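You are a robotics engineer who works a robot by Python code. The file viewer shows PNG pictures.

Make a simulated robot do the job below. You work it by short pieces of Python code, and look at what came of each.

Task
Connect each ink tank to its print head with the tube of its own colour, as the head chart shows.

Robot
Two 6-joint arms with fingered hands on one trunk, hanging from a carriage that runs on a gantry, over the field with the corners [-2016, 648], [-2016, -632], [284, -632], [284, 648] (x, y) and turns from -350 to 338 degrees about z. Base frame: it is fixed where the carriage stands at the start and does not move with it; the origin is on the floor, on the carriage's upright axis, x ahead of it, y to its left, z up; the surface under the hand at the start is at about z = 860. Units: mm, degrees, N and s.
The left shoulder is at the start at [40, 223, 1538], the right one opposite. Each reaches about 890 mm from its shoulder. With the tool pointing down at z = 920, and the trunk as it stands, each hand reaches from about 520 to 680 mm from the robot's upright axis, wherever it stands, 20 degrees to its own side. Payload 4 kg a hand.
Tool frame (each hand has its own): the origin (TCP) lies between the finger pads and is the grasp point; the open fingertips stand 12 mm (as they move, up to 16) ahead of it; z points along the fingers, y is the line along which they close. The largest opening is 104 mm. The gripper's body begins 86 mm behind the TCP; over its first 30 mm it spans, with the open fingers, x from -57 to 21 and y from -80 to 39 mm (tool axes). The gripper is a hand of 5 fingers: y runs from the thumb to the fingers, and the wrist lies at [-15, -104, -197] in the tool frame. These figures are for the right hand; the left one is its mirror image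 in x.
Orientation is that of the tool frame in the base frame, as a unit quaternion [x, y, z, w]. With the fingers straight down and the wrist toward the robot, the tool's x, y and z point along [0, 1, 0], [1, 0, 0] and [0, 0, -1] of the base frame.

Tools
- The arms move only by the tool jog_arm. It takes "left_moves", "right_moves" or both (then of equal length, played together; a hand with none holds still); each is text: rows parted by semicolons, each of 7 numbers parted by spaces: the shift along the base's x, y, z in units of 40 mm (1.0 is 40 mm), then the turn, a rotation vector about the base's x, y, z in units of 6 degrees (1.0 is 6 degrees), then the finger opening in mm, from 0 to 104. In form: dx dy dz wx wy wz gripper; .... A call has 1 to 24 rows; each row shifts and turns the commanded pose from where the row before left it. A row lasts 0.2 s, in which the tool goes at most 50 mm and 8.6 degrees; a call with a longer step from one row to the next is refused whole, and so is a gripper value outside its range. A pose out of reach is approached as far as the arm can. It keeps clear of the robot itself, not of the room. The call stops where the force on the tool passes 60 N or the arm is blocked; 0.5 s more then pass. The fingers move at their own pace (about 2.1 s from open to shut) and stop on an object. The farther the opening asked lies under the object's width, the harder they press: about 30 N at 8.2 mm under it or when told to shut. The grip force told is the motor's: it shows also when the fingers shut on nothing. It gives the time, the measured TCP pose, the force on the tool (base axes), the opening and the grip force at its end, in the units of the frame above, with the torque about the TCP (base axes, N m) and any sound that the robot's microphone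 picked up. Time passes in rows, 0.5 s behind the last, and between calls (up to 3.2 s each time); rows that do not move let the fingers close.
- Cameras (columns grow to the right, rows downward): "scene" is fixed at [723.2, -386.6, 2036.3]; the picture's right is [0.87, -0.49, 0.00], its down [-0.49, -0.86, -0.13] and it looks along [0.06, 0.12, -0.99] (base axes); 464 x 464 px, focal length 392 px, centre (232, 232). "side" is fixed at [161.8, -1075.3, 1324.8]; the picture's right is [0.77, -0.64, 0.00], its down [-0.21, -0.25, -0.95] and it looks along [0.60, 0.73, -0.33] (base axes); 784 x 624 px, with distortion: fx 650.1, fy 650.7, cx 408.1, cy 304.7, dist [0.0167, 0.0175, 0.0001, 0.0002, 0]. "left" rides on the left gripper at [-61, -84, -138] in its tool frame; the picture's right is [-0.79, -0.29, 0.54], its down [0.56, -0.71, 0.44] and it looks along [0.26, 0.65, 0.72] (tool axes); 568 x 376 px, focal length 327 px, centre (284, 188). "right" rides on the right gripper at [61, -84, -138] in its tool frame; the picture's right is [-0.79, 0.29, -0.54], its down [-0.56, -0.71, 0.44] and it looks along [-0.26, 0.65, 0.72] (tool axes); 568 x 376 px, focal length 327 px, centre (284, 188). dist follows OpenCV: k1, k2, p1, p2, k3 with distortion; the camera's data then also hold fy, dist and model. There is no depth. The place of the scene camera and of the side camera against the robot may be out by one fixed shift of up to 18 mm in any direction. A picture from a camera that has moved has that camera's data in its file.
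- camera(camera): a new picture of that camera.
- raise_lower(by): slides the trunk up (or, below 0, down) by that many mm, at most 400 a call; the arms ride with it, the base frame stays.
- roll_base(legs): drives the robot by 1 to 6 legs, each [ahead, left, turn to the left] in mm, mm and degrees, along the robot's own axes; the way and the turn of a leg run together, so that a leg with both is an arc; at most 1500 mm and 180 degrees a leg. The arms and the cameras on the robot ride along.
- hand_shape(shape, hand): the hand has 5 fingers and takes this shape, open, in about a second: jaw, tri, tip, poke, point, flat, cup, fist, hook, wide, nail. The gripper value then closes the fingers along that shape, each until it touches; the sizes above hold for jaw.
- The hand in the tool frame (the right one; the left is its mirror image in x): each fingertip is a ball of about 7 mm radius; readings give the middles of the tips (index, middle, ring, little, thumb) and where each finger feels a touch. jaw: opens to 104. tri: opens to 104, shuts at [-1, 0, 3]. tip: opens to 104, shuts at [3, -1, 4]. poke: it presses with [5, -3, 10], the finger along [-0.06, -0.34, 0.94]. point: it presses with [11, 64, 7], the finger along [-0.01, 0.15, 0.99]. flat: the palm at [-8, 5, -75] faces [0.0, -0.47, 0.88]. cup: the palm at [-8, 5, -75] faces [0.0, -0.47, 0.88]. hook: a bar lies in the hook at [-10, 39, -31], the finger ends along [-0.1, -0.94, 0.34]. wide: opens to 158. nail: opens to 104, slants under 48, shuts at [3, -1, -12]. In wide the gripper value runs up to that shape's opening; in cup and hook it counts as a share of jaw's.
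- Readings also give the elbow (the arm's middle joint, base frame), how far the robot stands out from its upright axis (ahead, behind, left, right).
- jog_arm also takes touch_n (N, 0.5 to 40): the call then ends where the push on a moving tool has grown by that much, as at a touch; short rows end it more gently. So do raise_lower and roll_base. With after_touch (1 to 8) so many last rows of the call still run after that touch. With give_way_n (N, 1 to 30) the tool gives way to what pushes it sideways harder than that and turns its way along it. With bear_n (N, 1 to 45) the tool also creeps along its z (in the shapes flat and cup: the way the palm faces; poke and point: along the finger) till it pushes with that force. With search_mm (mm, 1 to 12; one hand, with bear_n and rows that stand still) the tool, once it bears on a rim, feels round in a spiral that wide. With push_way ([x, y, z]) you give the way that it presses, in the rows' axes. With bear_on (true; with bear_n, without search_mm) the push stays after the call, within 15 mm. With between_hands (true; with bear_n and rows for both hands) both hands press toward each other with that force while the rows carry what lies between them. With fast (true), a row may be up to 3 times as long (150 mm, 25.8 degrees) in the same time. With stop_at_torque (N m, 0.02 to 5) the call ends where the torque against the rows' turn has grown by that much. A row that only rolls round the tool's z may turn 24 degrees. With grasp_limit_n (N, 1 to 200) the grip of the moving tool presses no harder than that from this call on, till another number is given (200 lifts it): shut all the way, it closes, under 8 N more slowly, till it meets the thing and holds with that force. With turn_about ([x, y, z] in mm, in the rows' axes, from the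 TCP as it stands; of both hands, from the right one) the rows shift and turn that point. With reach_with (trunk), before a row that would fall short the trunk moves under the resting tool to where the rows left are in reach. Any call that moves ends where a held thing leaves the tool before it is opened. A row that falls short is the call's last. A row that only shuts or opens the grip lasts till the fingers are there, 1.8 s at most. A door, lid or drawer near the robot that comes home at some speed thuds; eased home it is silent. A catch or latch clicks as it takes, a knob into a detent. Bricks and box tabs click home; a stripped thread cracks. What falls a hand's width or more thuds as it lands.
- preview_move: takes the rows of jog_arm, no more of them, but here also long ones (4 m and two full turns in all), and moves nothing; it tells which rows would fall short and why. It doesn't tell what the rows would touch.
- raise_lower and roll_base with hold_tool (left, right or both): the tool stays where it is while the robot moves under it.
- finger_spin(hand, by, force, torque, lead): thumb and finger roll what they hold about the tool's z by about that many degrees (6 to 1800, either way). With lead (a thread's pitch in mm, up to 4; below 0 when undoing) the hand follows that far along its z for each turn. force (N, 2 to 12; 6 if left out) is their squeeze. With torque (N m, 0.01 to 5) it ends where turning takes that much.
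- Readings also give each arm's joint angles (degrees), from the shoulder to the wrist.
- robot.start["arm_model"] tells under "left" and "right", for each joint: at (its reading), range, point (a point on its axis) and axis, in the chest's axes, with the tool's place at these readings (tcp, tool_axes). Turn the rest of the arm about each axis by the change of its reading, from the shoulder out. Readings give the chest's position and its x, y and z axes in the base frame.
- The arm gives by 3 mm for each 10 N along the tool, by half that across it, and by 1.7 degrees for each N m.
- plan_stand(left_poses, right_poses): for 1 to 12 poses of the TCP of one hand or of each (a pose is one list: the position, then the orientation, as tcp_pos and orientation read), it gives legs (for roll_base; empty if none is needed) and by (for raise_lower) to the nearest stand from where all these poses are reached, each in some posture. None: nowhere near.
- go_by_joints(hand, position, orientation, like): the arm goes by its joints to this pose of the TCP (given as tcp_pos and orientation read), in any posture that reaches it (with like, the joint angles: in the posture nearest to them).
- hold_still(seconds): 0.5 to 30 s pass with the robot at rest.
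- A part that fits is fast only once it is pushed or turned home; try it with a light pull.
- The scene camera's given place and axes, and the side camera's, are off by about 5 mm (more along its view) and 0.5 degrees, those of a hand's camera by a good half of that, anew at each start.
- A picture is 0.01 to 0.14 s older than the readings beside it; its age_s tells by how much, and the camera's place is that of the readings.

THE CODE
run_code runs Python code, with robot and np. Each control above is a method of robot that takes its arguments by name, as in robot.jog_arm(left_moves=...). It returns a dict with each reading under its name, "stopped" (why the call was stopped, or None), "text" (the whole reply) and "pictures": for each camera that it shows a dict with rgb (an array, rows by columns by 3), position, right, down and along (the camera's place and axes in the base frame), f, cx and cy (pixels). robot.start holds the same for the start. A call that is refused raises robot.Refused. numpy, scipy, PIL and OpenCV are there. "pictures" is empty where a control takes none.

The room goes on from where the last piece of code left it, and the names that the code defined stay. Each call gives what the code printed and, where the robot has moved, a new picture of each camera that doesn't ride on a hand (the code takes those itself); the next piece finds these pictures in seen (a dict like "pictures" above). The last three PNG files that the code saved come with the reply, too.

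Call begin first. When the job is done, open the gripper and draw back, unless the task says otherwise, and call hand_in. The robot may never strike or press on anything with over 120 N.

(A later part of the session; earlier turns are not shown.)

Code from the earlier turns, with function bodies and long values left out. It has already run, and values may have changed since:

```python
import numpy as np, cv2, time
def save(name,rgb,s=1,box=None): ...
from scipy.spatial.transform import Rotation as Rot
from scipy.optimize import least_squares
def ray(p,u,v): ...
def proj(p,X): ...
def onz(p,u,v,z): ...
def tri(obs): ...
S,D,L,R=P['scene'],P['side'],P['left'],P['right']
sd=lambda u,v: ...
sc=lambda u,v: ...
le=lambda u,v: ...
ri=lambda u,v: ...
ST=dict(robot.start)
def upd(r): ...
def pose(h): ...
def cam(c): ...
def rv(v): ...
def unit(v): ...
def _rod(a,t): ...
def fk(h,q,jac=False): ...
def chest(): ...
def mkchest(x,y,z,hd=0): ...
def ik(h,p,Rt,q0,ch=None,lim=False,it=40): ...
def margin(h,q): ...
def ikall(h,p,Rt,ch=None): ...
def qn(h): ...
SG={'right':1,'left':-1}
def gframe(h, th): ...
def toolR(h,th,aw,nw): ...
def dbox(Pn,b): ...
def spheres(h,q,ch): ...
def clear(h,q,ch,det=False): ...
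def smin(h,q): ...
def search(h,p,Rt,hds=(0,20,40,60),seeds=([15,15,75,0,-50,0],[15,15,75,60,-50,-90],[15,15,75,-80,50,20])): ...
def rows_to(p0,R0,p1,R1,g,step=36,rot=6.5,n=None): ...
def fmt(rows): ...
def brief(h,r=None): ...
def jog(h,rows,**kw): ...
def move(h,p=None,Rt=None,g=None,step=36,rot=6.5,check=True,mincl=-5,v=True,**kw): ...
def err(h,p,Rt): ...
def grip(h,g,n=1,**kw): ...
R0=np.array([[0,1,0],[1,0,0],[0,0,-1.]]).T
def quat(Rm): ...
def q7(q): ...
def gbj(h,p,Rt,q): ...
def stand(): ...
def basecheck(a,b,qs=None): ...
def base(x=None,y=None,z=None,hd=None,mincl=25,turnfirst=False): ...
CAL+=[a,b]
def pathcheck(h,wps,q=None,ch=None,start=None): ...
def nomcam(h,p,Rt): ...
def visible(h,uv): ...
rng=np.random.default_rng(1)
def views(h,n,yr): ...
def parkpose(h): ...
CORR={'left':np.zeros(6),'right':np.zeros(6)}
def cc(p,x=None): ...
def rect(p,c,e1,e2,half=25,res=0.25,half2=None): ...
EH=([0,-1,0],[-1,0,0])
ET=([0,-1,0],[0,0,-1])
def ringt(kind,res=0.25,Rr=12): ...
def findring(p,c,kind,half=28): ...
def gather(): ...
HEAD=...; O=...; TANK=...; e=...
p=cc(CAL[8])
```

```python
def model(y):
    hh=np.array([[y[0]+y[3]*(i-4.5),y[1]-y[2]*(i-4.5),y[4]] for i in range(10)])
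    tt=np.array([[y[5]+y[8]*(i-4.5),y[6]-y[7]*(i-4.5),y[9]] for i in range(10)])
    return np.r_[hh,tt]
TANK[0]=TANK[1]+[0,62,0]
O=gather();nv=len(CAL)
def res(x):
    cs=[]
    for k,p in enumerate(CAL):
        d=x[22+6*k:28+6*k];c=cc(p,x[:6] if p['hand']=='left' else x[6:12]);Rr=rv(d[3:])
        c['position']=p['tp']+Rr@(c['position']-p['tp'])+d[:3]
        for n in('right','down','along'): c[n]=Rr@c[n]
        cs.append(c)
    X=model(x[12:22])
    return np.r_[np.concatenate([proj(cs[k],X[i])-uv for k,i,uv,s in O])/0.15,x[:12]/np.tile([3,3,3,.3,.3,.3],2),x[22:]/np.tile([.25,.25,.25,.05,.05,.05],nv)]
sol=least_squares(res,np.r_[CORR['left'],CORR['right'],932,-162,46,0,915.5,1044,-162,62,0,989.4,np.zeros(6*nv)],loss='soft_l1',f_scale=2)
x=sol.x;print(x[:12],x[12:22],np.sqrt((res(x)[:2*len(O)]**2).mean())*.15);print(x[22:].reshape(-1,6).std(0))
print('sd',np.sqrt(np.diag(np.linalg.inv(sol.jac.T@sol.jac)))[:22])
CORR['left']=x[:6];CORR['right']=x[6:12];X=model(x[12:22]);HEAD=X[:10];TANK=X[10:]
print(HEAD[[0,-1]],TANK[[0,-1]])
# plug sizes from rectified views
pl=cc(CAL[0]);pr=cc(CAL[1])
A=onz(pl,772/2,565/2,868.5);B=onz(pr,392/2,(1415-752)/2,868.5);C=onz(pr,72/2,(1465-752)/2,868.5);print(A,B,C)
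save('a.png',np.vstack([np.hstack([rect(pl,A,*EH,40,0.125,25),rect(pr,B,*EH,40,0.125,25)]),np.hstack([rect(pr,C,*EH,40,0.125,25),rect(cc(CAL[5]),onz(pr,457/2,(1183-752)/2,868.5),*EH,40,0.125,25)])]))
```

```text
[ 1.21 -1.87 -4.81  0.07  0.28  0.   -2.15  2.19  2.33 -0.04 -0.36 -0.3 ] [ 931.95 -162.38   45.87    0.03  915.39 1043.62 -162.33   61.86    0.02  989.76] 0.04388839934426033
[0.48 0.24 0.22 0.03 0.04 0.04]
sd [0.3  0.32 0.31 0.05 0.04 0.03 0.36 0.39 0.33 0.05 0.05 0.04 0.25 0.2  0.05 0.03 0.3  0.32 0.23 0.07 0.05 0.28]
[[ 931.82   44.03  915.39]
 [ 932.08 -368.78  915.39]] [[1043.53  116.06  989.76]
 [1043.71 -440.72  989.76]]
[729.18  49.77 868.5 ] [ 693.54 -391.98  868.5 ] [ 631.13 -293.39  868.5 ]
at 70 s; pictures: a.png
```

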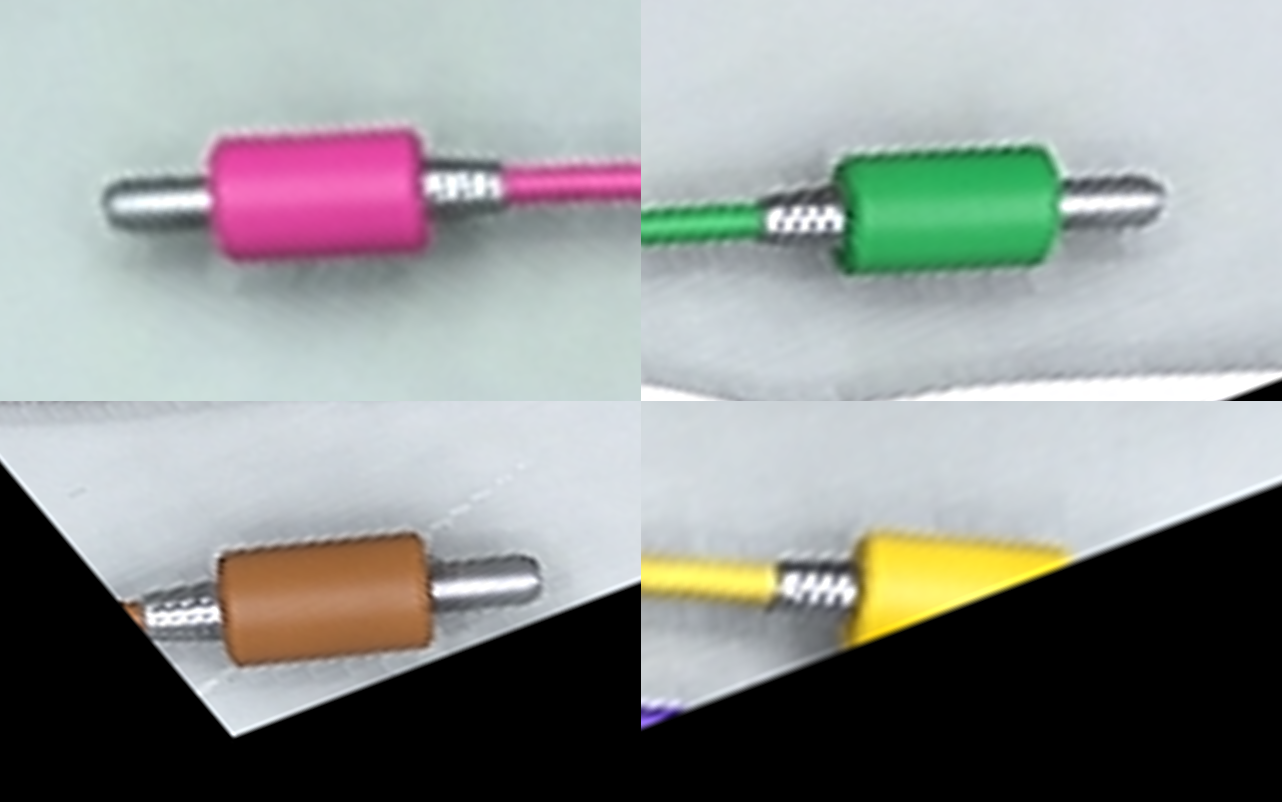

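```python
from scipy.optimize import minimize
from scipy.ndimage import map_coordinates,gaussian_filter
DIM=dict(r=7.0,hl=13.0,pr=3.0,pl=14.0)
def contour(p,c,a,D=None):
    D=D or DIM;r,hl,pr,pl=D['r'],D['hl'],D['pr'],D['pl']
    v=p['position']-c;vp=v-a*(a@v);dist=np.linalg.norm(vp);e=vp/dist;s=np.cross(a,e)
    X=[];N=[];W=[]
    def side(ts,rs,w):
        for sg in(1,-1):
            rs_=np.ones(len(ts))*rs;k=rs_/dist;n=sg*np.sqrt(1-k*k)[:,None]*s+k[:,None]*e
            X.append(c+ts[:,None]*a+n*rs_[:,None]);N.append(n);W.append(np.ones(len(ts))*w)
    side(np.linspace(-hl+2,hl-2,12),r,1)
    side(np.linspace(hl+3,hl+pl-3.5,7),pr,1.3)
    side(np.linspace(-hl-9,-hl-3,4),np.linspace(2.7,3.5,4),0.5)
    vv=unit(v);ap=unit(a-vv*(a@vv));ang=np.linspace(-1.1,1.1,7);n=np.cos(ang)[:,None]*ap+np.sin(ang)[:,None]*s
    X.append(c+a*(hl+pl-pr)+n*pr);N.append(n);W.append(np.ones(7)*0.7)
    for sg in(1,-1):
        ce=c+sg*a*hl;facing=(p['position']-ce)@(sg*a)>0;us=np.array([-.76,-.62,.62,.76]) if facing else np.array([-.76,-.6,-.3,0,.3,.6,.76])
        rr=r-0.9;X.append(ce+rr*(us[:,None]*s+(-1 if facing else 1)*np.sqrt(1-us**2)[:,None]*e));N.append(np.tile(sg*ap,(len(us),1)));W.append(np.ones(len(us))*4/len(us))
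    X=np.vstack(X);N=np.vstack(N);uv=proj(p,X);n=proj(p,X+N*.5)-uv;n/=np.linalg.norm(n,axis=1)[:,None]+1e-9
    return uv,n,np.concatenate(W)
def prep(p,sig):
    k=('blur',sig)
    if k not in p: p[k]=cv2.GaussianBlur(p['rgb'].astype(np.float32),(0,0),sig)
    return p[k]
def samp(im,uv): 
    uv=(uv-0.5);u=np.clip(uv[:,0],0,im.shape[1]-1.001);v=np.clip(uv[:,1],0,im.shape[0]-1.001);i=u.astype(int);j=v.astype(int);a=(u-i)[:,None];b=(v-j)[:,None]
    return im[j,i]*(1-a)*(1-b)+im[j,i+1]*a*(1-b)+im[j+1,i]*(1-a)*b+im[j+1,i+1]*a*b
def escore(p,c,a,sig=0.7,D=None):
    uv,n,w=contour(p,c,a,D);im=prep(p,sig);d=sig*1.1
    g=np.linalg.norm(samp(im,uv+n*d)-samp(im,uv-n*d),axis=1)
    t=np.c_[-n[:,1],n[:,0]];g2=np.linalg.norm(samp(im,uv+t*d)-samp(im,uv-t*d),axis=1)
    g=np.maximum(g-0.7*g2,0)
    if 'mask' in p: w=w*(samp(p['mask'][...,None],uv)[:,0]>0.5)
    return (w*g/(g+70)).sum()/60
def avec(yaw,pit=0): y,t=np.radians([yaw,pit]);return np.array([np.cos(y)*np.cos(t),np.sin(y)*np.cos(t),np.sin(t)])
def nm(f,x0,st,it=400):
    x0=np.array(x0,float);return minimize(f,x0,method='Nelder-Mead',options=dict(initial_simplex=np.vstack([x0,x0+np.diag(st)]),xatol=0.02,fatol=1e-4,maxfev=it))
ZP=867.0
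def fittable(ps,xy,yaw,rad=6,yr=10,z=None):
    z=z or ZP
    f=lambda x,sig:-sum(escore(p,np.array([x[0],x[1],z]),avec(x[2]),sig) for p in ps)
    a=avec(yaw)[:2];b=np.array([-a[1],a[0]])
    C=[np.r_[np.array(xy[:2])+a*i+b*j,yaw+k] for i in np.arange(-rad,rad+.1,3) for j in np.arange(-rad,rad+.1,1.2) for k in np.arange(-yr,yr+.1,5)]
    sc_=[f(x,1.3) for x in C];best=None
    for i in np.argsort(sc_)[:5]:
        r=nm(lambda x:f(x,0.7),C[i],[.7,.7,2])
        if best is None or r.fun<best.fun: best=r
    return np.r_[best.x[:2],z],best.x[2],-best.fun/len(ps)
def overlay(p,c,a,half=60,s=5,extra=None,D=None):
    uv,n,w=contour(p,c,a,D);m=proj(p,c+a*4);u0,v0=int(m[0])-half,int(m[1])-half
    im=cv2.copyMakeBorder(p['rgb'],400,400,400,400,cv2.BORDER_CONSTANT)[v0+400:v0+400+2*half,u0+400:u0+400+2*half]
    im=cv2.resize(im,None,fx=s,fy=s,interpolation=cv2.INTER_CUBIC)
    for q in uv: cv2.circle(im,(int(round((q[0]-u0)*s-.5)),int(round((q[1]-v0)*s-.5))),1,(255,0,0),-1)
    if extra is not None:
        for q in np.atleast_2d(proj(p,extra)): cv2.circle(im,(int(round((q[0]-u0)*s-.5)),int(round((q[1]-v0)*s-.5))),2,(0,255,0),-1)
    return im
CC=[cc(p) for p in CAL]
ims=[]
for name,xy,yaw in[('magL',(729,50),93),('vioL',(807,52),93),('yelR',(818,-368),-97),('greR',(778,-358),-88)]:
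    X=np.r_[xy,867.];ks=[k for k in range(nv) if visible(CAL[k]['hand'],proj(CC[k],[X+avec(yaw)*28,X-avec(yaw)*22])).all() and (X-CC[k]['position'])@CC[k]['along']>50]
    ps=[CC[k] for k in ks];c,y,s=fittable(ps,xy,yaw)
    f=lambda x:-sum(escore(p,x[:3],avec(x[3],x[4]),0.7,dict(r=x[5],hl=x[6],pr=x[7],pl=x[8])) for p in ps)
    r=nm(f,np.r_[c,y,0,7,13,3,14],[.5,.5,1,1,1,.3,.3,.3,.3],1500);r=nm(f,r.x,[.5,.5,1,1,1,.3,.3,.3,.3],1500);x=r.x
    print(name,ks,c,y,s,x,-r.fun/len(ps))
    ims+=[overlay(p,x[:3],avec(x[3],x[4]),35,5,D=dict(r=x[5],hl=x[6],pr=x[7],pl=x[8])) for p in (ps*2)[:2]]
save('a.png',np.vstack([np.hstack(ims[:4]),np.hstack(ims[4:])]))
```

```text
magL [0] [731.36  49.76 867.  ] 92.48641434599364 0.40072785109861303 [731.5   50.36 866.54  93.66   3.36   6.42  12.45   2.16  14.03] 0.47808720415887035
vioL [0, 3, 5] [807.87  50.87 867.  ] 89.71203421457531 0.4266341486773913 [807.74  50.43 867.42  89.95   0.66   7.3   12.86   2.81  14.5 ] 0.4380652861287086
yelR [1, 16] [ 817.72 -368.39  867.  ] -95.13954375438878 0.3456240369300454 [ 817.25 -368.03  867.7   -99.1     6.29    6.87   12.41    2.22   13.58] 0.4030277611171432
greR [1, 16] [ 776.04 -360.27  867.  ] -90.16100823746919 0.3147736052935427 [ 775.99 -359.45  867.4   -90.44    3.84    7.08   12.3     2.88   13.87] 0.3452006588455711
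at 70 s; pictures: a.png
```

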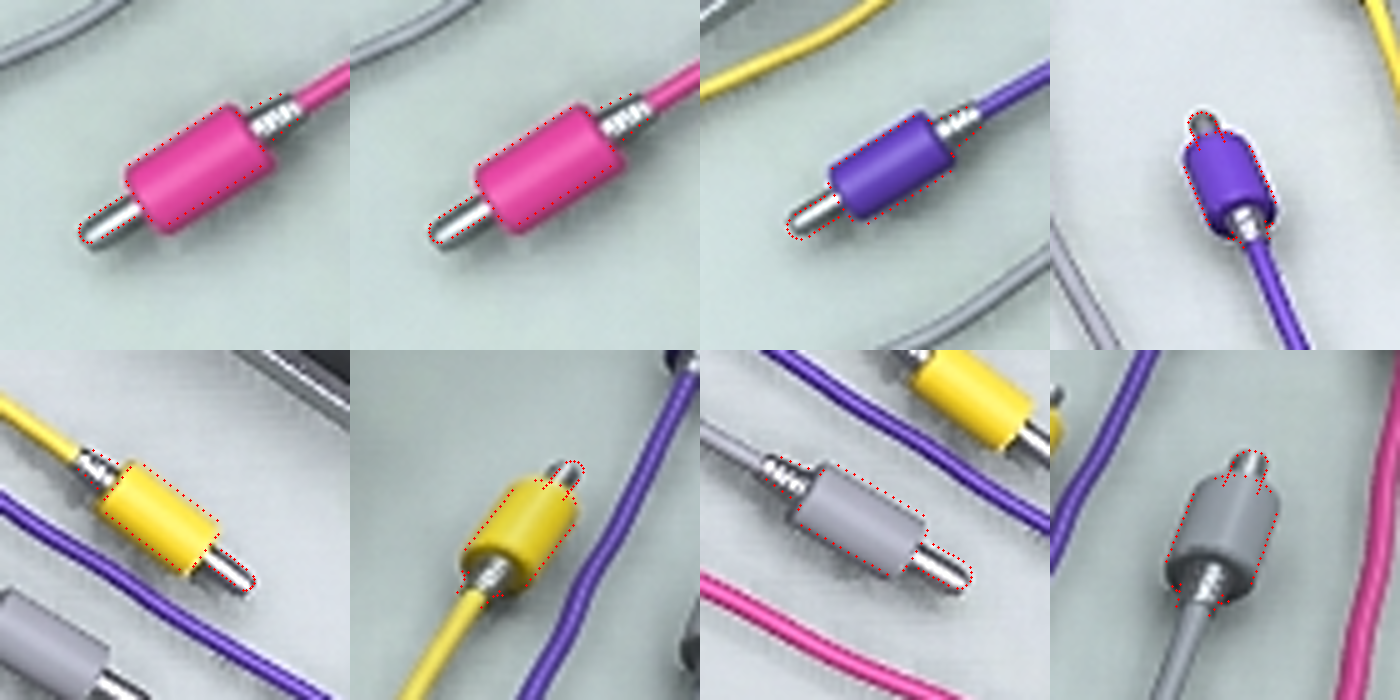

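```python
DIM=dict(r=7.5,hl=13.0,pr=3.0,pl=13.5);ZP=867.5
# calibrate fixed cameras on socket rings + plugs
def fixcam(p,x):
    q={k:v for k,v in p.items() if not isinstance(k,tuple)};M=np.c_[p['right'],p['down'],p['along']];u,_,vt=np.linalg.svd(M);M=u@vt@rv(x[3:6])
    q['position']=p['position']+x[:3];q['right'],q['down'],q['along']=M.T;return q
PL=[[729.8,49.8,867.5],[807.7,50.5,867.5],[817.3,-368,867.5],[776,-359.6,867.5],[693.5,-392,867.5],[631.1,-293.4,867.5]]
obsS=[(HEAD[0],(665,356)),(HEAD[2],(710,433)),(HEAD[5],(780,551)),(HEAD[9],(877,713)),(TANK[0],(727,205)),(TANK[7],(966,593)),(TANK[9],(1039,713))]+list(zip(PL,[(490,462),(556,426),(768,777),(729,788),(672,858),(570,804)]))
obsD=[(HEAD[0],(660,426)),(HEAD[2],(737,454)),(HEAD[5],(866,504)),(HEAD[9],(1076,583)),(TANK[0],(724,287)),(TANK[7],(1146,403)),(TANK[8],(1225,425))]+list(zip(PL,[(408,545),(511,520),(923,711),(855,728),(770,792),(561,763)]))
FC={}
for n,p,ob,f in(('scene',S,obsS,lambda u:np.array(u)/3),('side',D,obsD,lambda u:130+np.array(u)/3)):
    rs=lambda x:np.r_[np.concatenate([proj(fixcam(p,x),np.array(X))-f(u) for X,u in ob])/0.4,x/[12,12,12,.5,.5,.5]]
    s_=least_squares(rs,np.zeros(6));FC[n]=s_.x;print(n,s_.x,np.abs(rs(s_.x)[:-6]).max()*.4)
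def fcam(n): return fixcam(cam(n),FC[n])
S0=fixcam(S,FC['scene'])
TH=35
def pinch(h): return np.array([3.6*SG[h],-1.1,3.2])
def tcp_for(h,X,Rt): return np.array(X)-Rt@pinch(h)
def pickR(h,yaw): return toolR(h,TH,avec(yaw),[0,0,-1])
def headR(h,yaw): return toolR(h,TH,[0,0,-1],rv([0,0,SG[h]*yaw])@[1,0,0])
def tankR(h,roll): return toolR(h,TH,[1,0,0],rv([SG[h]*roll,0,0])@[0,0,-1])
def J2(q): return q[1]
def qscore(h,q): return min(margin(h,q),25)+min(smin(h,q),60)/2+min(q[1]+5,10)
def standsearch(h,poses,hds=(0,15,30,45,60),xs=(180,275),dys=(-300,-200,-100,0,100,200,300),zs=(1300,1400,1500),seeds=None,top=5):
    s=SG[h];res=[];ym=np.mean([p[1] for p,_ in poses])
    for hd in hds:
      for cx in xs:
        for dy in dys:
          y=ym+s*dy
          if abs(y)>620: continue
          for cz in zs:
            ch=mkchest(cx,y,cz,s*hd);q=np.array([15,15,75,0,-50,0.]);sc_=999;qs=[]
            for i,(p,Rt) in enumerate(poses):
                q,ok=ik(h,p,Rt,q if seeds is None or seeds[i] is None else seeds[i],ch,it=15)
                if not ok or margin(h,q)<4 or q[1]<-8: sc_=None;break
                sc_=min(sc_,qscore(h,q));qs.append(q.round())
            if sc_ is not None: res.append((round(sc_,1),(cx,round(y),cz,s*hd),qs))
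    res.sort(key=lambda r:-r[0]);return res[:top]
t=time.time()
h='left';X=onz(S0,801/3,867/3,ZP);print(X)
Rp=pickR(h,-92)
for yaw in(-40,-20,0):
    Rh=headR(h,yaw);print(yaw)
    for r in standsearch(h,[(tcp_for(h,X,Rp),Rp),(tcp_for(h,HEAD[7]+[0,0,13],Rh),Rh)],top=3): print(r,clear(h,r[2][1],mkchest(*r[1]),True))
print(time.time()-t)
for q in([-35,12,135,0,-50,0],[-20,12,138,0,-30,0],[-40,15,140,0,-20,0]): 
    o=fk('right',np.array(q,float),True);print(q,o[0],o[2][2],o[2][4])
```

```text
scene [-8.12 -5.26 -3.87 -0.22  0.26  0.31] 0.5785665343930759
side [ -1.51  -7.17 -12.14  -0.1   -0.03  -0.1 ] 1.0221901835187737
[ 799.18 -461.11  867.5 ]
-40
(65.0, (275, -567, 1300, -15), [array([ -6.,   7., 117.,  14., -66.,  42.]), array([ -2.,  20., 102., -11., -32., -24.])]) {'table': (49, 12), 'bar': (18, 19), 'rack': (100, 17), 'tanks': (117, 16), 'chart': (152, 15)}
(65.0, (180, -367, 1300, -45), [array([ -5.,  18., 109.,  -0., -61.,  78.]), array([ -9.,  36.,  97., -34., -48.,  22.])]) {'table': (62, 18), 'bar': (26, 19), 'rack': (96, 17), 'tanks': (111, 17), 'chart': (150, 15)}
(65.0, (180, -167, 1300, -60), [array([  7.,  11.,  95., -15., -65.,  88.]), array([  1.,  27.,  90., -42., -60.,  21.])]) {'table': (54, 12), 'bar': (20, 19), 'rack': (97, 17), 'tanks': (114, 16), 'chart': (153, 15)}
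-20
(np.float64(64.8), (180, -167, 1300, -60), [array([  7.,  11.,  95., -15., -65.,  88.]), array([-12.,  39.,  97., -32., -43.,  23.])]) {'table': (57, 18), 'bar': (20, 19), 'rack': (108, 17), 'tanks': (120, 16), 'chart': (172, 15)}
(np.float64(62.6), (275, -567, 1300, -15), [array([ -6.,   7., 117.,  14., -66.,  42.]), array([ -6.,  35., 105.,  31., -24., -53.])]) {'table': (55, 18), 'bar': (20, 19), 'rack': (107, 17), 'tanks': (119, 16), 'chart': (173, 15)}
(np.float64(61.7), (180, -67, 1300, -60), [array([ 22.,   2.,  76., -24., -60.,  89.]), array([  7.,  22.,  86., -36., -42.,   6.])]) {'table': (50, 12), 'bar': (17, 19), 'rack': (109, 17), 'tanks': (121, 16), 'chart': (171, 15)}
0
(np.float64(61.0), (180, -567, 1300, -15), [array([  9.,   9.,  99.,  18., -64.,  40.]), array([  20.,   39.,   75.,   90.,  -45., -114.])]) {'table': (54, 18), 'bar': (16, 19), 'rack': (113, 16), 'tanks': (124, 16), 'chart': (193, 17)}
(np.float64(58.5), (180, -67, 1300, -60), [array([ 22.,   2.,  76., -24., -60.,  89.]), array([ -1.,  33.,  92., -12., -26.,  -9.])]) {'table': (59, 18), 'bar': (23, 19), 'rack': (110, 16), 'tanks': (120, 16), 'chart': (193, 17)}
(np.float64(58.1), (275, -567, 1500, -30), [array([-16.,  15.,  84.,  14., -23.,  53.]), array([ -5.,  34.,  40., -23.,  48., -10.])]) {'table': (55, 18), 'bar': (19, 19), 'rack': (113, 16), 'tanks': (123, 16), 'chart': (191, 17)}
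1.4853708744049072
[-35, 12, 135, 0, -50, 0] [ 331.26 -311.39 -432.38] [-128.22 -294.56 -293.09] [ 186.16 -314.8  -262.07]
[-20, 12, 138, 0, -30, 0] [ 460.88 -290.35 -246.97] [ -46.63 -294.56 -326.64] [ 243.11 -312.25 -200.39]
[-40, 15, 140, 0, -20, 0] [ 371.36 -281.16 -321.53] [-150.42 -312.08 -274.09] [ 164.62 -316.31 -243.46]
at 70 s; pictures: none, as the robot has not moved
```

```python
QPARK=np.array([-30,18,138,0,-35,0.])
def park(h):
    cp,cR=chest();p,Rr=fk(h,QPARK);p=cp+cR@p;Rr=cR@Rr
    c=pathcheck(h,[(p,Rr)]);print('park',p,c)
    if c['ok'] and c['cl']>15 and np.abs(c['q']-QPARK).max()<5: move(h,p,Rr,step=45,rot=8)
    else: raise Exception('park path')
park('right')
move('left',[800,-60,1100],R0)
base(x=275,y=-567,hd=-15,z=1400)
Rp=pickR('left',-92);pv=tcp_for('left',X+[0,0,150],Rp)
print(pathcheck('left',[(pv,Rp)]))
```

```text
park [ 661.92 -640.99 1133.79] {'ok': True, 'm': 6, 'cl': 238, 'sm': 27, 'j2': 18, 'q': array([-30.,  18., 138.,  -0., -35.,   0.])}
right p [ 662.5 -638.8 1132.9] F [0.0, 0.5, 0.4] w 16.6 gf 0.0 q [-30.  17. 138.   1. -35.  -2.] | stop: None []
left p [ 799.2  -58.8 1099.7] F [0.6, -0.5, 0.5] w 17.7 gf 0.1 q [ 17.   1. 109.   1. -89.   1.] | stop: None []
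stand [ 274.7 -576.3 1399.4  -14.7]
{'ok': True, 'm': 20, 'cl': 54, 'sm': 77, 'j2': 3, 'q': array([ -4.,  10., 124.,  16., -75.,  46.])}
at 79 s; pictures: scene, side
```

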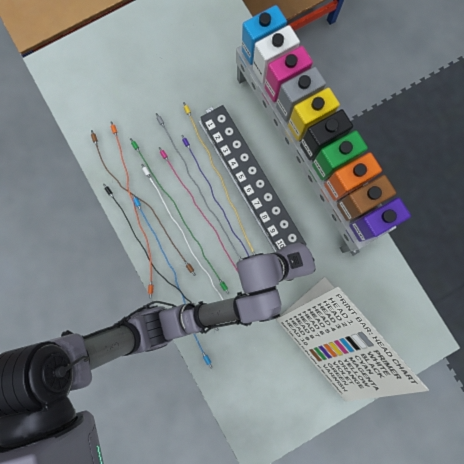

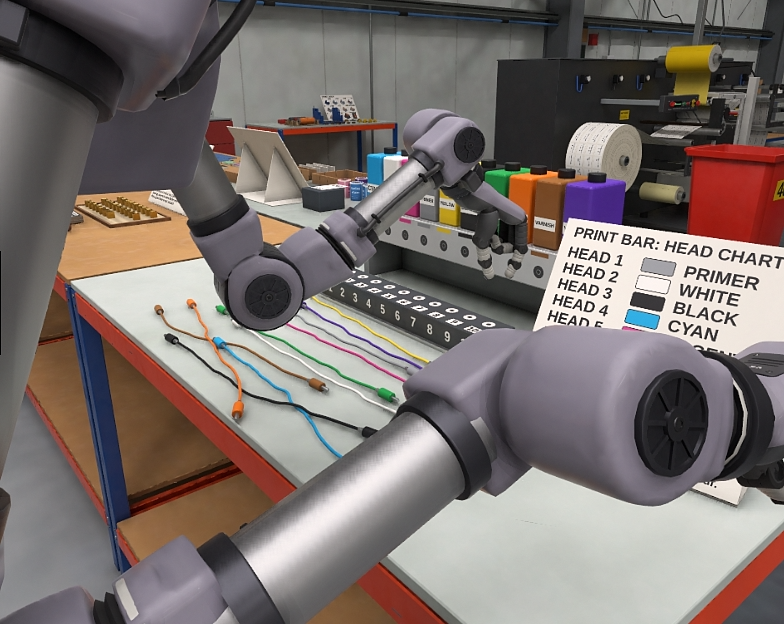

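```python
move('left',pv,Rp,g=36)
base(z=1330)
move('left',tcp_for('left',X+[0,0,35],Rp),Rp)
print(ST['left_fingertips'])
p1=cc(cam('left'))
c,y,s=fittable([p1],X,-92);print(c,y,s)
save('a.png',p1['rgb'],2);save('b.png',overlay(p1,c,avec(y),60,8))
```

```text
left p [ 797.9 -456.3 1017.9] F [-0.9, 0.9, -0.4] w 36.1 gf 0.0 q [ -4.   9. 124.  16. -75.  45.] | stop: None []
stand [ 274.7 -576.3 1329.9  -14.7]
left p [ 800.  -458.6  900.9] F [0.1, 0.4, 0.5] w 36.1 gf 0.0 q [ -6.   8. 117.  16. -66.  43.] | stop: None []
[[-7.4, 24.1, 4.3], [10.1, -3.7, -47.6], [26.3, -6.7, -54.0], [42.0, -10.6, -62.0], [0.2, -25.7, 2.8]]
[ 799.95 -462.28  867.5 ] -93.91767550768779 0.26329509277485585
at 83 s; pictures: scene, side, a.png, b.png
```

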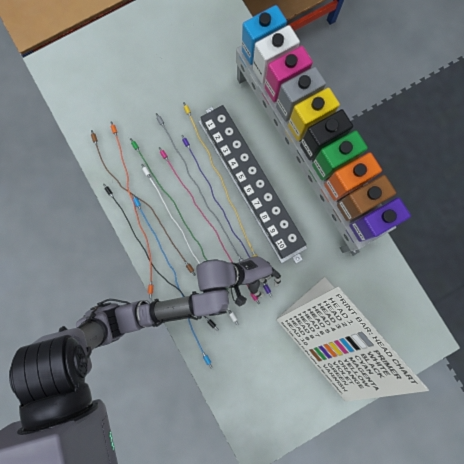

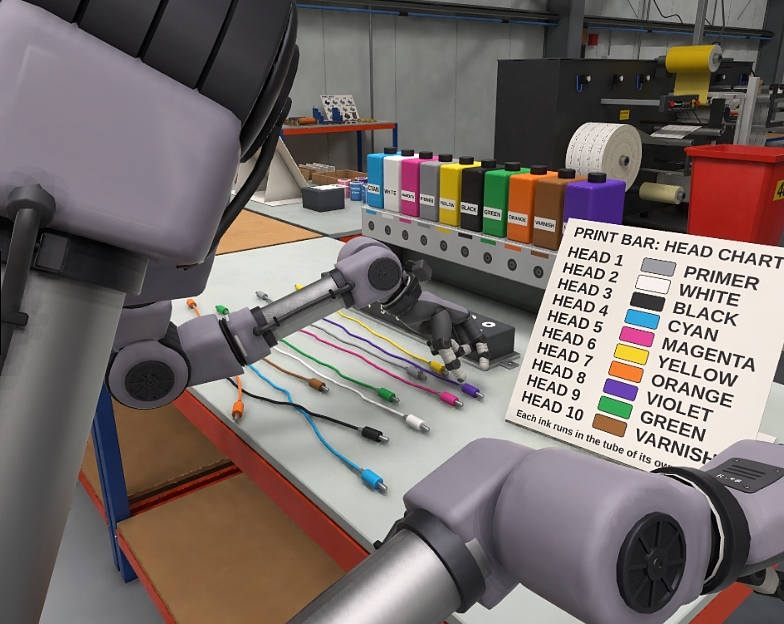

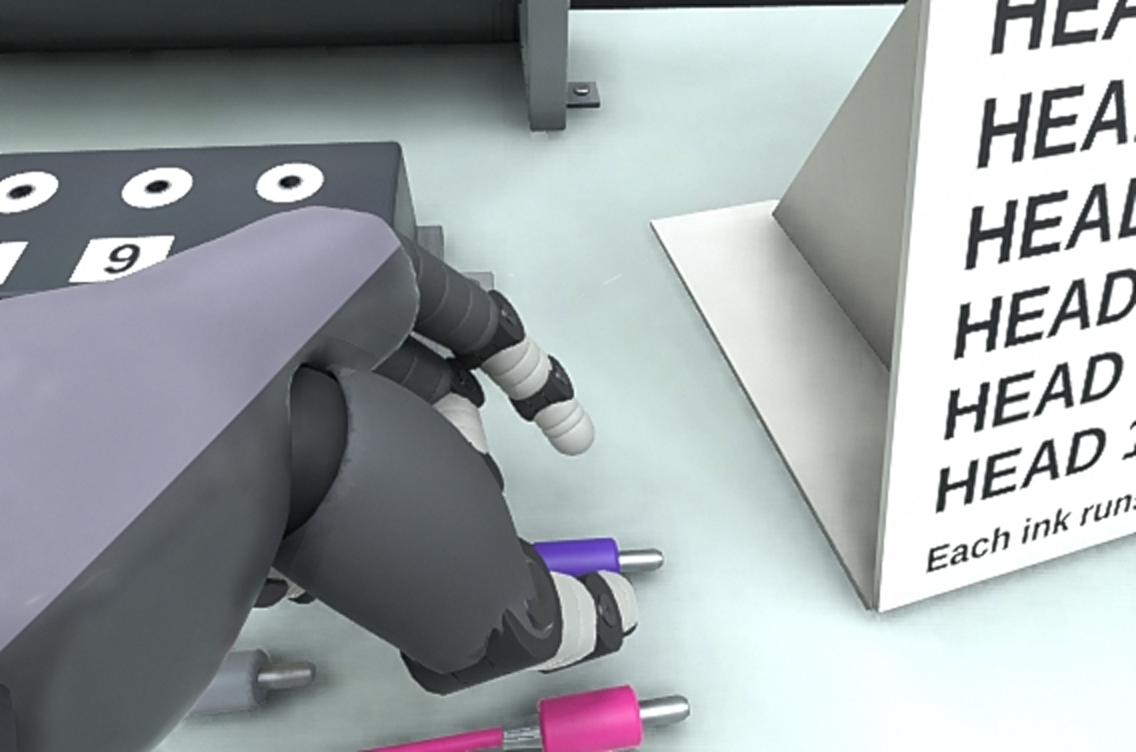

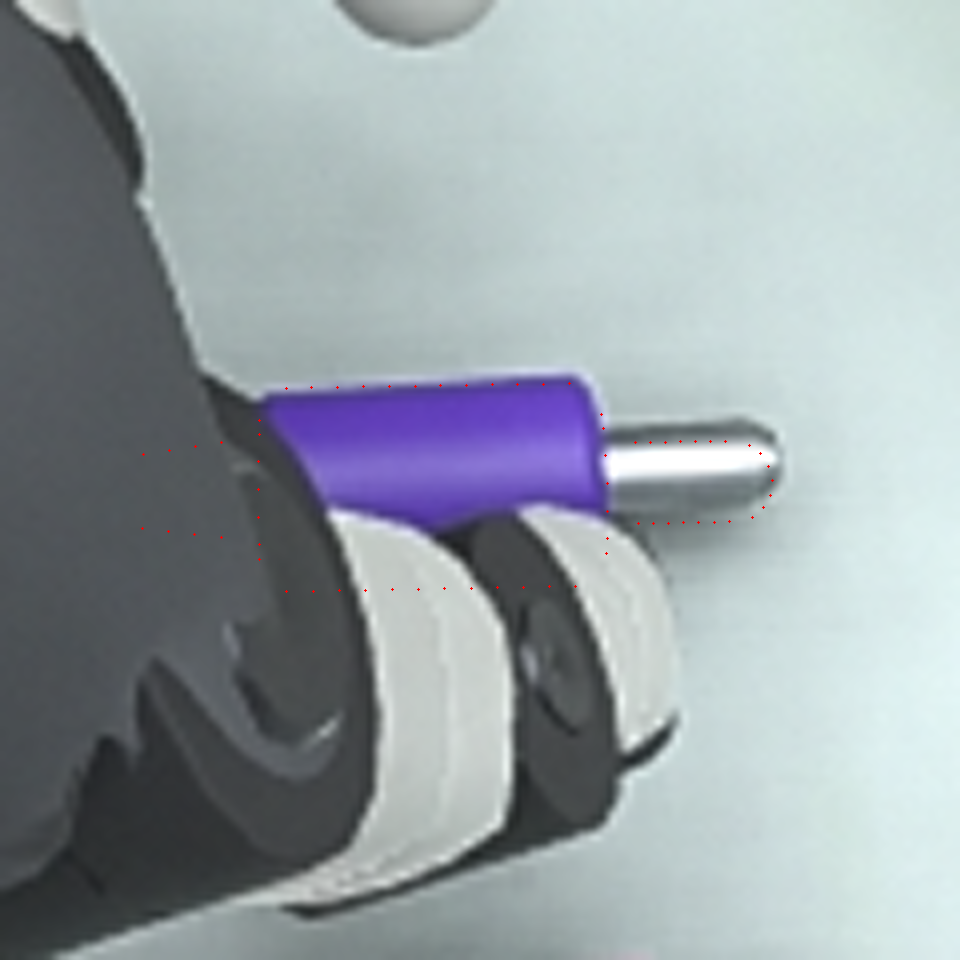

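```python
def escore(p,c,a,sig=0.7,D=None):
    uv,n,w=contour(p,c,a,D);im=prep(p,sig);d=sig*1.1
    dv=samp(im,uv+n*d)-samp(im,uv-n*d);g=np.linalg.norm(dv,axis=1)
    t=np.c_[-n[:,1],n[:,0]];g2=np.linalg.norm(samp(im,uv+t*d)-samp(im,uv-t*d),axis=1)
    if p.get('light',True): g[24:53]=np.maximum(dv[24:53].sum(1)/1.73,0)
    g=np.maximum(g-0.7*g2,0)
    if 'mask' in p: w=w*(samp(p['mask'][...,None],uv)[:,0]>0.5)
    return (w*g/(g+70)).sum()/60
move('left',tcp_for('left',X+[0,40,35],Rp),Rp)
p2=cc(cam('left'))
c,y,s=fittable([p2],X,-92);print(c,y,s)
f=lambda x:-escore(p2,np.r_[x[:2],ZP],avec(x[2]),0.7,dict(r=x[3],hl=x[4],pr=x[5],pl=x[6]))
r=nm(f,np.r_[c[:2],y,7.5,13,3,13.5],[.5,.5,1,.3,.3,.3,.3],1500);x=r.x;print(x,r.fun)
Xm=onz(S0,763/3,889/3,ZP);cm,ym,sm=fittable([p2],Xm,-88);print(cm,ym,sm)
f=lambda x:-escore(p2,np.r_[x[:2],ZP],avec(x[2]),0.7,dict(r=x[3],hl=x[4],pr=x[5],pl=x[6]))
r=nm(f,np.r_[cm[:2],ym,7.5,13,3,13.5],[.5,.5,1,.3,.3,.3,.3],1500);print(r.x,r.fun)
save('a.png',p2['rgb'],2);save('b.png',np.hstack([overlay(p2,c,avec(y),55,7),overlay(p2,cm,avec(ym),55,7)]))
```

```text
left p [ 798.  -414.8  903.9] F [-0.8, -0.2, -0.1] w 36.1 gf 0.0 q [ -9.  19. 118.  22. -63.  48.] | stop: None []
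[ 798.18 -461.13  867.5 ] -99.39041893388128 0.29423580532916804
[ 797.3  -461.01  -96.35    9.1    12.81    2.84   10.81] -0.33118553475466617
[ 755.82 -461.32  867.5 ] -87.30350202192255 0.35797185107092877
[ 755.82 -461.17  -87.33    7.3    12.98    3.19   14.61] -0.3957234181015978
at 84 s; pictures: scene, side, a.png, b.png
```

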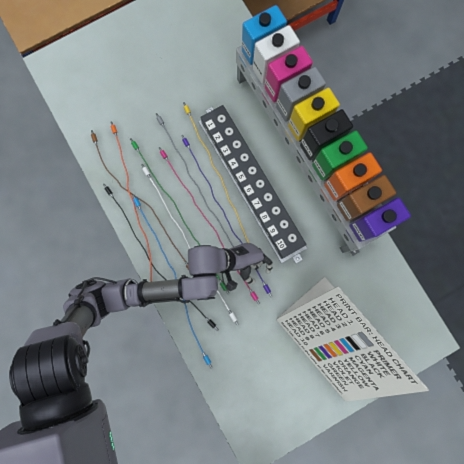

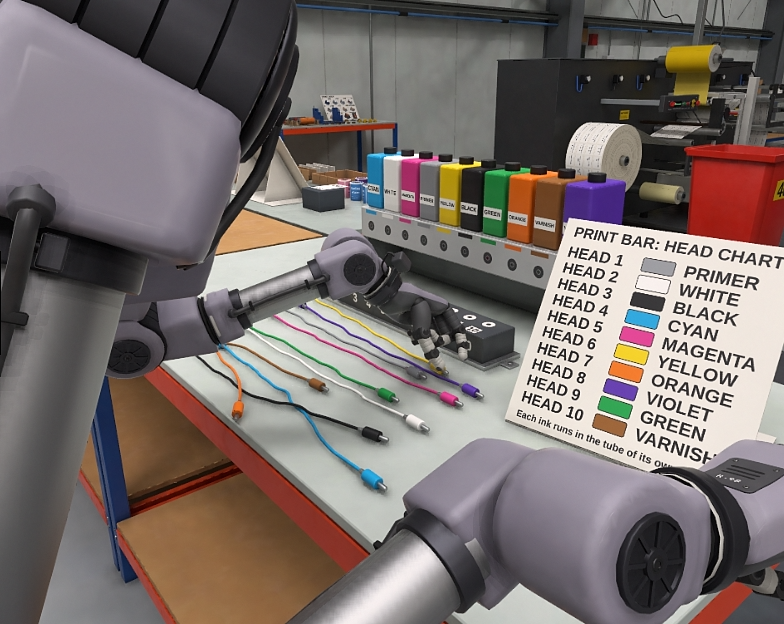

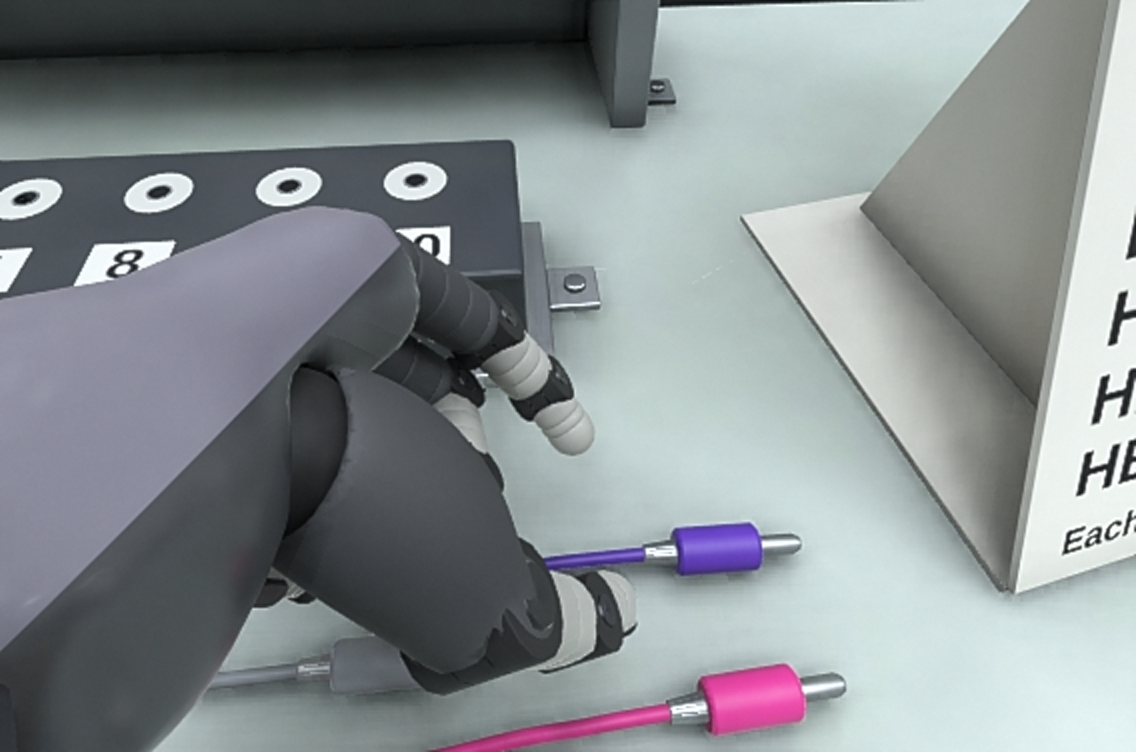

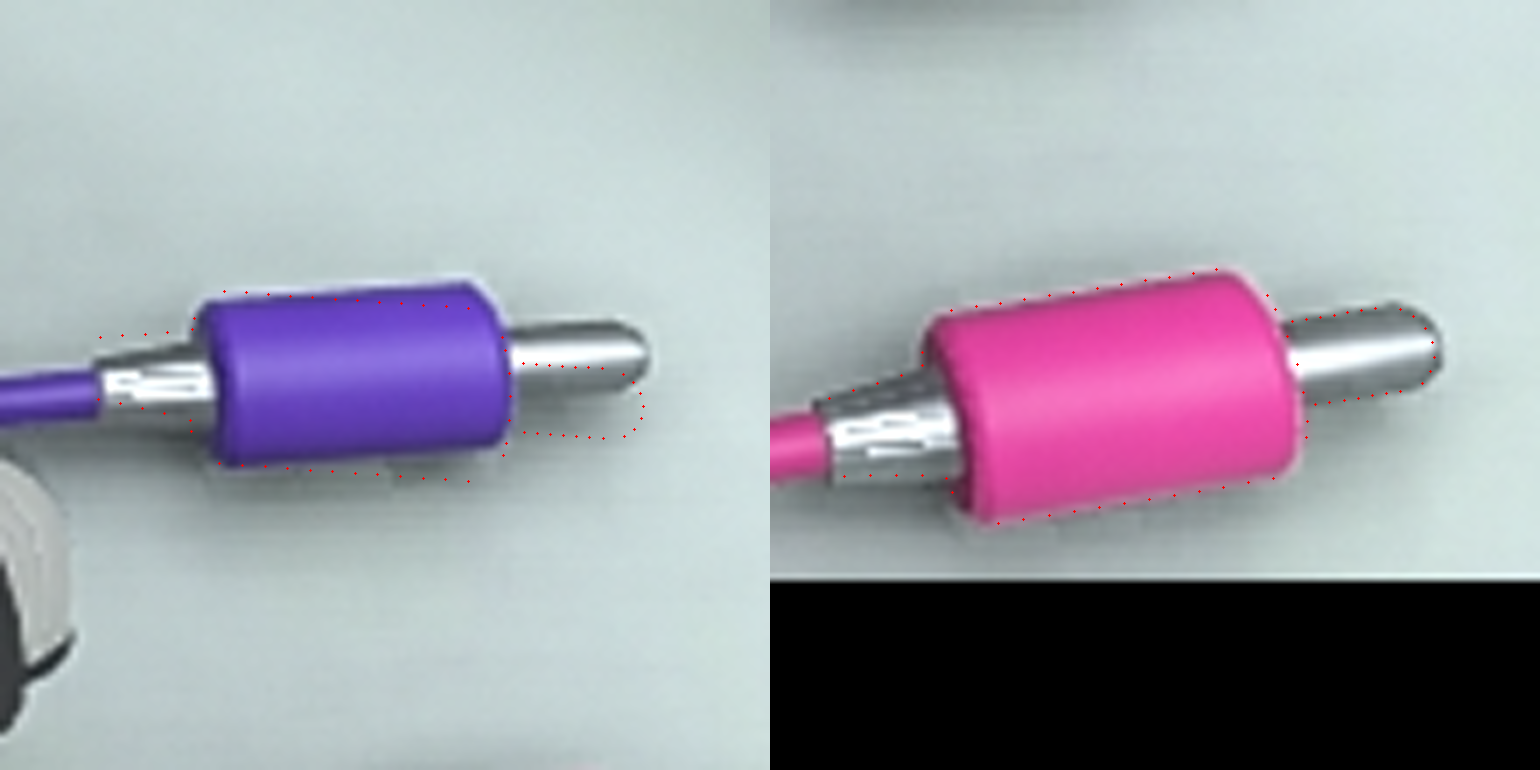

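```python
DIM=dict(r=7.0,hl=13.0,pr=3.0,pl=14.5);ZP=867.0
def ridge(p,c,a,sig,D=None):
    D=D or DIM;v=p['position']-c;s=unit(np.cross(a,v));ts=np.r_[np.linspace(D['hl']+2.5,D['hl']+D['pl']-3.5,6),[-21,-19,-17]]
    us=np.array([-2.35,-.7,0,.7,2.35]);X=c+ts[:,None,None]*a+us[None,:,None]*s
    I=samp(prep(p,min(sig,0.8)),proj(p,X.reshape(-1,3))).mean(1).reshape(len(ts),5)
    g=np.maximum(I[:,1:4].max(1)-np.maximum(I[:,0],I[:,4]),0);g=g/(g+30)
    return (g[:6].sum()+g[6:].sum()*0.6)/8
def escore(p,c,a,sig=0.7,D=None):
    uv,n,w=contour(p,c,a,D);im=prep(p,sig);d=sig*1.1
    dv=samp(im,uv+n*d)-samp(im,uv-n*d);g=np.linalg.norm(dv,axis=1)
    t=np.c_[-n[:,1],n[:,0]];g2=np.linalg.norm(samp(im,uv+t*d)-samp(im,uv-t*d),axis=1)
    if p.get('light',True): g[24:53]=np.maximum(dv[24:53].sum(1)/1.73,0)
    g=np.maximum(g-0.7*g2,0)
    return (w*g/(g+70)).sum()/60+0.25*ridge(p,c,a,sig,D)
def fittable(ps,xy,yaw,rad=6,yr=12,z=None):
    z=z or ZP
    f=lambda x,sig:-sum(escore(p,np.array([x[0],x[1],z]),avec(x[2]),sig) for p in ps)
    a=avec(yaw)[:2];b=np.array([-a[1],a[0]])
    C=[np.r_[np.array(xy[:2])+a*i+b*j,yaw+k] for i in np.arange(-rad,rad+.1,2) for j in np.arange(-rad,rad+.1,1.0) for k in np.arange(-yr,yr+.1,3)]
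    sc_=[f(x,1.2) for x in C];best=None
    for i in np.argsort(sc_)[:8]:
        r=nm(lambda x:f(x,0.7),C[i],[.7,.7,2])
        if best is None or r.fun<best.fun: best=r
    return np.r_[best.x[:2],z],best.x[2],-best.fun/len(ps)
t=time.time();c,y,s=fittable([p2],X,-92);print(c,y,s,time.time()-t)
print(fittable([p1],X,-92))
cm,ym,sm=fittable([p2],Xm,-88);print(cm,ym,sm)
f=lambda x:-escore(p2,np.r_[x[:2],ZP],avec(x[2]),0.7,dict(r=x[3],hl=x[4],pr=x[5],pl=x[6]))
r=nm(f,np.r_[c[:2],y,7,13,3,14.5],[.5,.5,1,.3,.3,.3,.3],1500);x=r.x;print(x,r.fun)
save('b.png',np.hstack([overlay(p2,c,avec(y),55,7),overlay(p2,cm,avec(ym),55,7)]))
```

```text
[ 799.46 -462.11  867.  ] -91.03922696933623 0.5704702547787263 1.5253291130065918
(array([ 800.74, -462.78,  867.  ]), np.float64(-91.24359200838978), np.float64(0.41736610399659513))
[ 756.05 -461.5   867.  ] -87.531646256952 0.5651853107638682
[ 799.4  -461.94  -91.21    7.35   12.81    3.29   15.06] -0.601655261159266
at 84 s; pictures: b.png
```

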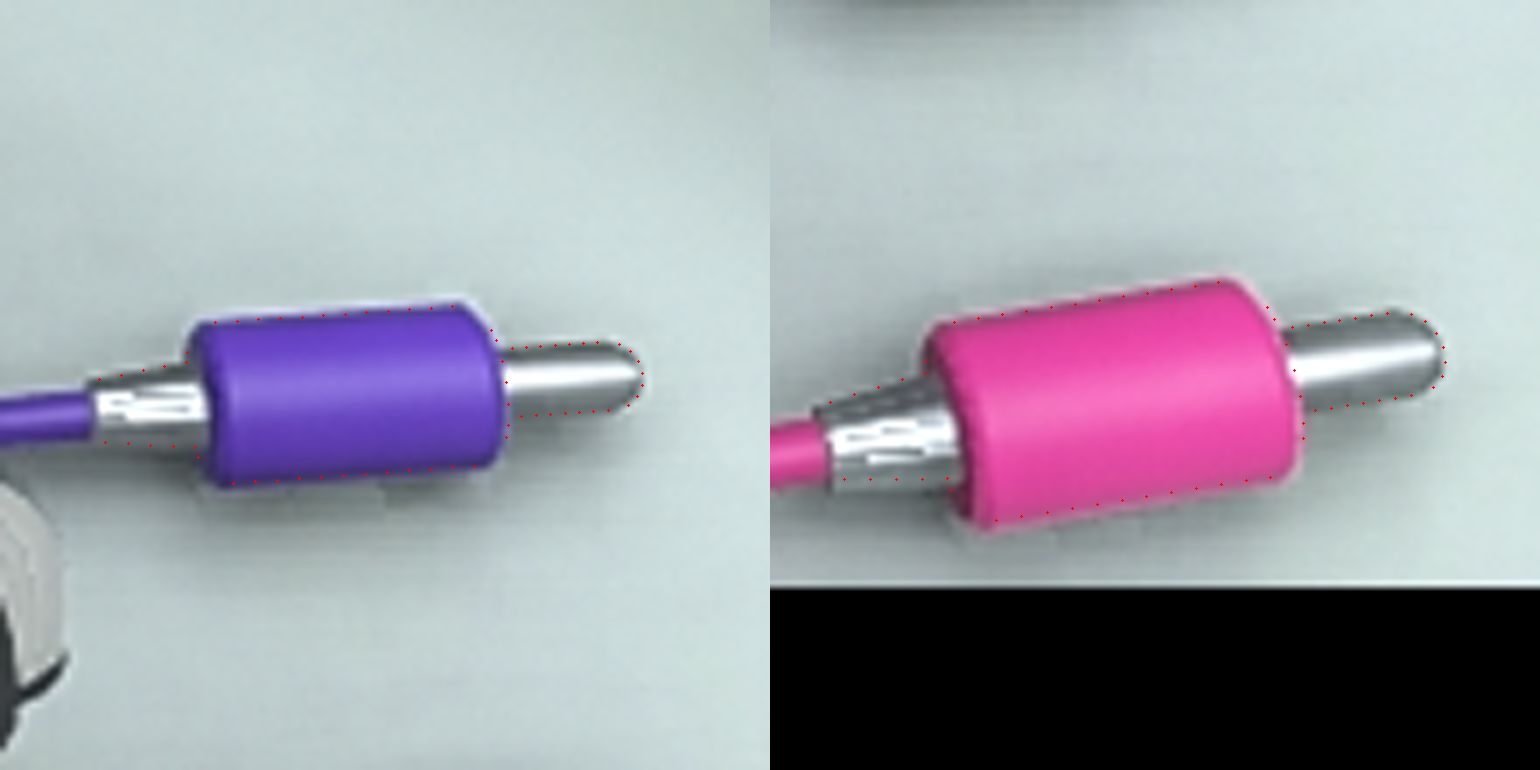

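```python
DIM=dict(r=7.25,hl=13.0,pr=3.1,pl=14.7);ZP=867.3
def settle(h,p,Rt,n=3,tol=0.4,**kw):
    for i in range(n):
        e,w=err(h,p,Rt)
        if np.linalg.norm(e)<tol and np.linalg.norm(w)<0.5: break
        r=move(h,p,Rt,check=False,v=False,**kw)
        if r['stopped']: break
    return err(h,p,Rt)
c,y,s=fittable([p2],X,-92);print(c,y)
Rp=pickR('left',y);G=c-avec(y)*1.0
move('left',tcp_for('left',G+[0,0,22],Rp),Rp,g=28)
print(settle('left',tcp_for('left',G+[0,0,22],Rp),Rp))
r=move('left',tcp_for('left',G+[0,0,-4],Rp),Rp,step=2,touch_n=2,check=False)
print(r['text'])
tp,tR=pose('left');print('tips',[tp+tR@np.array(t) for t in ST['left_fingertips']])
p3=cc(cam('left'));save('a.png',p3['rgb'],2)
```

```text
[ 799.31 -461.82  867.3 ] -91.17504944105843
left p [ 800.3 -454.8  889.8] F [0.2, 0.5, -0.6] w 24.8 gf 0.1 q [ -6.   8. 115.  15. -64.  42.] | stop: None []
(array([-1.14,  1.11,  0.75]), array([ 0.15,  0.62, -0.2 ]))
left p [ 801.4 -456.1  871.5] F [0.3, 0.0, 0.6] w 27.5 gf 0.0 q [ -7.   7. 112.  16. -61.  42.] | stop: stopped in row 13 (left hand): the force on the tool changed by as much as was asked; the commanded pose now lies on the row's line, as far along as the tool got ["stopped in row 13 (left hand): the force on the tool changed by as much as was asked; the commanded pose now lies on the row's line, as far along as the tool got"]
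clock: 89.7
left_tcp_pos: [801.4, -456.1, 871.5]
left_orientation: [0.592, 0.749, -0.216, 0.204]
left_force: [0.3, 0.0, 0.6]
left_torque: [-0.03, 0.02, -0.02]
left_grip_width: 27.5
left_grip_force: 0.0
left_shape: tip
left_fingertips: [[-6.8, 21.1, 3.9], [10.0, -3.8, -46.8], [26.7, -7.8, -55.0], [42.2, -10.1, -62.5], [0.0, -21.9, 3.1]]
left_joint angles: [-6.7, 7.3, 0.0, 112.3, 15.6, -61.0, 41.5]
left_elbow: [370.7, -324.5, 990.2]
right_tcp_pos: [593.8, -971.7, 1001.5]
right_orientation: [0.673, 0.665, 0.104, 0.307]
right_force: [0.1, 0.0, 0.9]
right_torque: [0.01, -0.04, -0.02]
right_grip_width: 16.6
right_grip_force: 0.1
right_shape: tip
right_fingertips: [[7.1, 13.4, 3.8], [-10.6, -4.0, -47.0], [-25.6, -6.8, -54.6], [-42.5, -10.3, -62.7], [-0.2, -16.4, 3.2]]
right_joint angles: [-29.6, 16.5, 0.0, 137.6, 0.7, -34.8, -1.9]
right_elbow: [101.3, -859.6, 1025.1]
left joints allow a turn about the tool's z of: [160.0, -80.0]
trunk travel left (down, up): [-504.0, 296.0]
robot x, y, heading: [274.6, -576.3, -14.7]
stands out: [521.0, 164.0, 358.0, 384.0]
chest position: [274.7, -575.3, 1329.8]
chest axes: [[0.9674, -0.2534, 0.0], [0.2534, 0.9674, 0.0], [0.0, 0.0, 1.0]]
stopped in row 13 (left hand): the force on the tool changed by as much as was asked; the commanded pose now lies on the row's line, as far along as the tool got
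tips [array([ 823.64, -459.4 ,  870.38]), array([ 793.2 , -422.44,  904.73]), array([ 785.29, -405.28,  902.44]), array([ 779.33, -389.13,  900.1 ]), array([ 780.2 , -462.35,  870.74])]
at 90 s; pictures: scene, side, a.png
```

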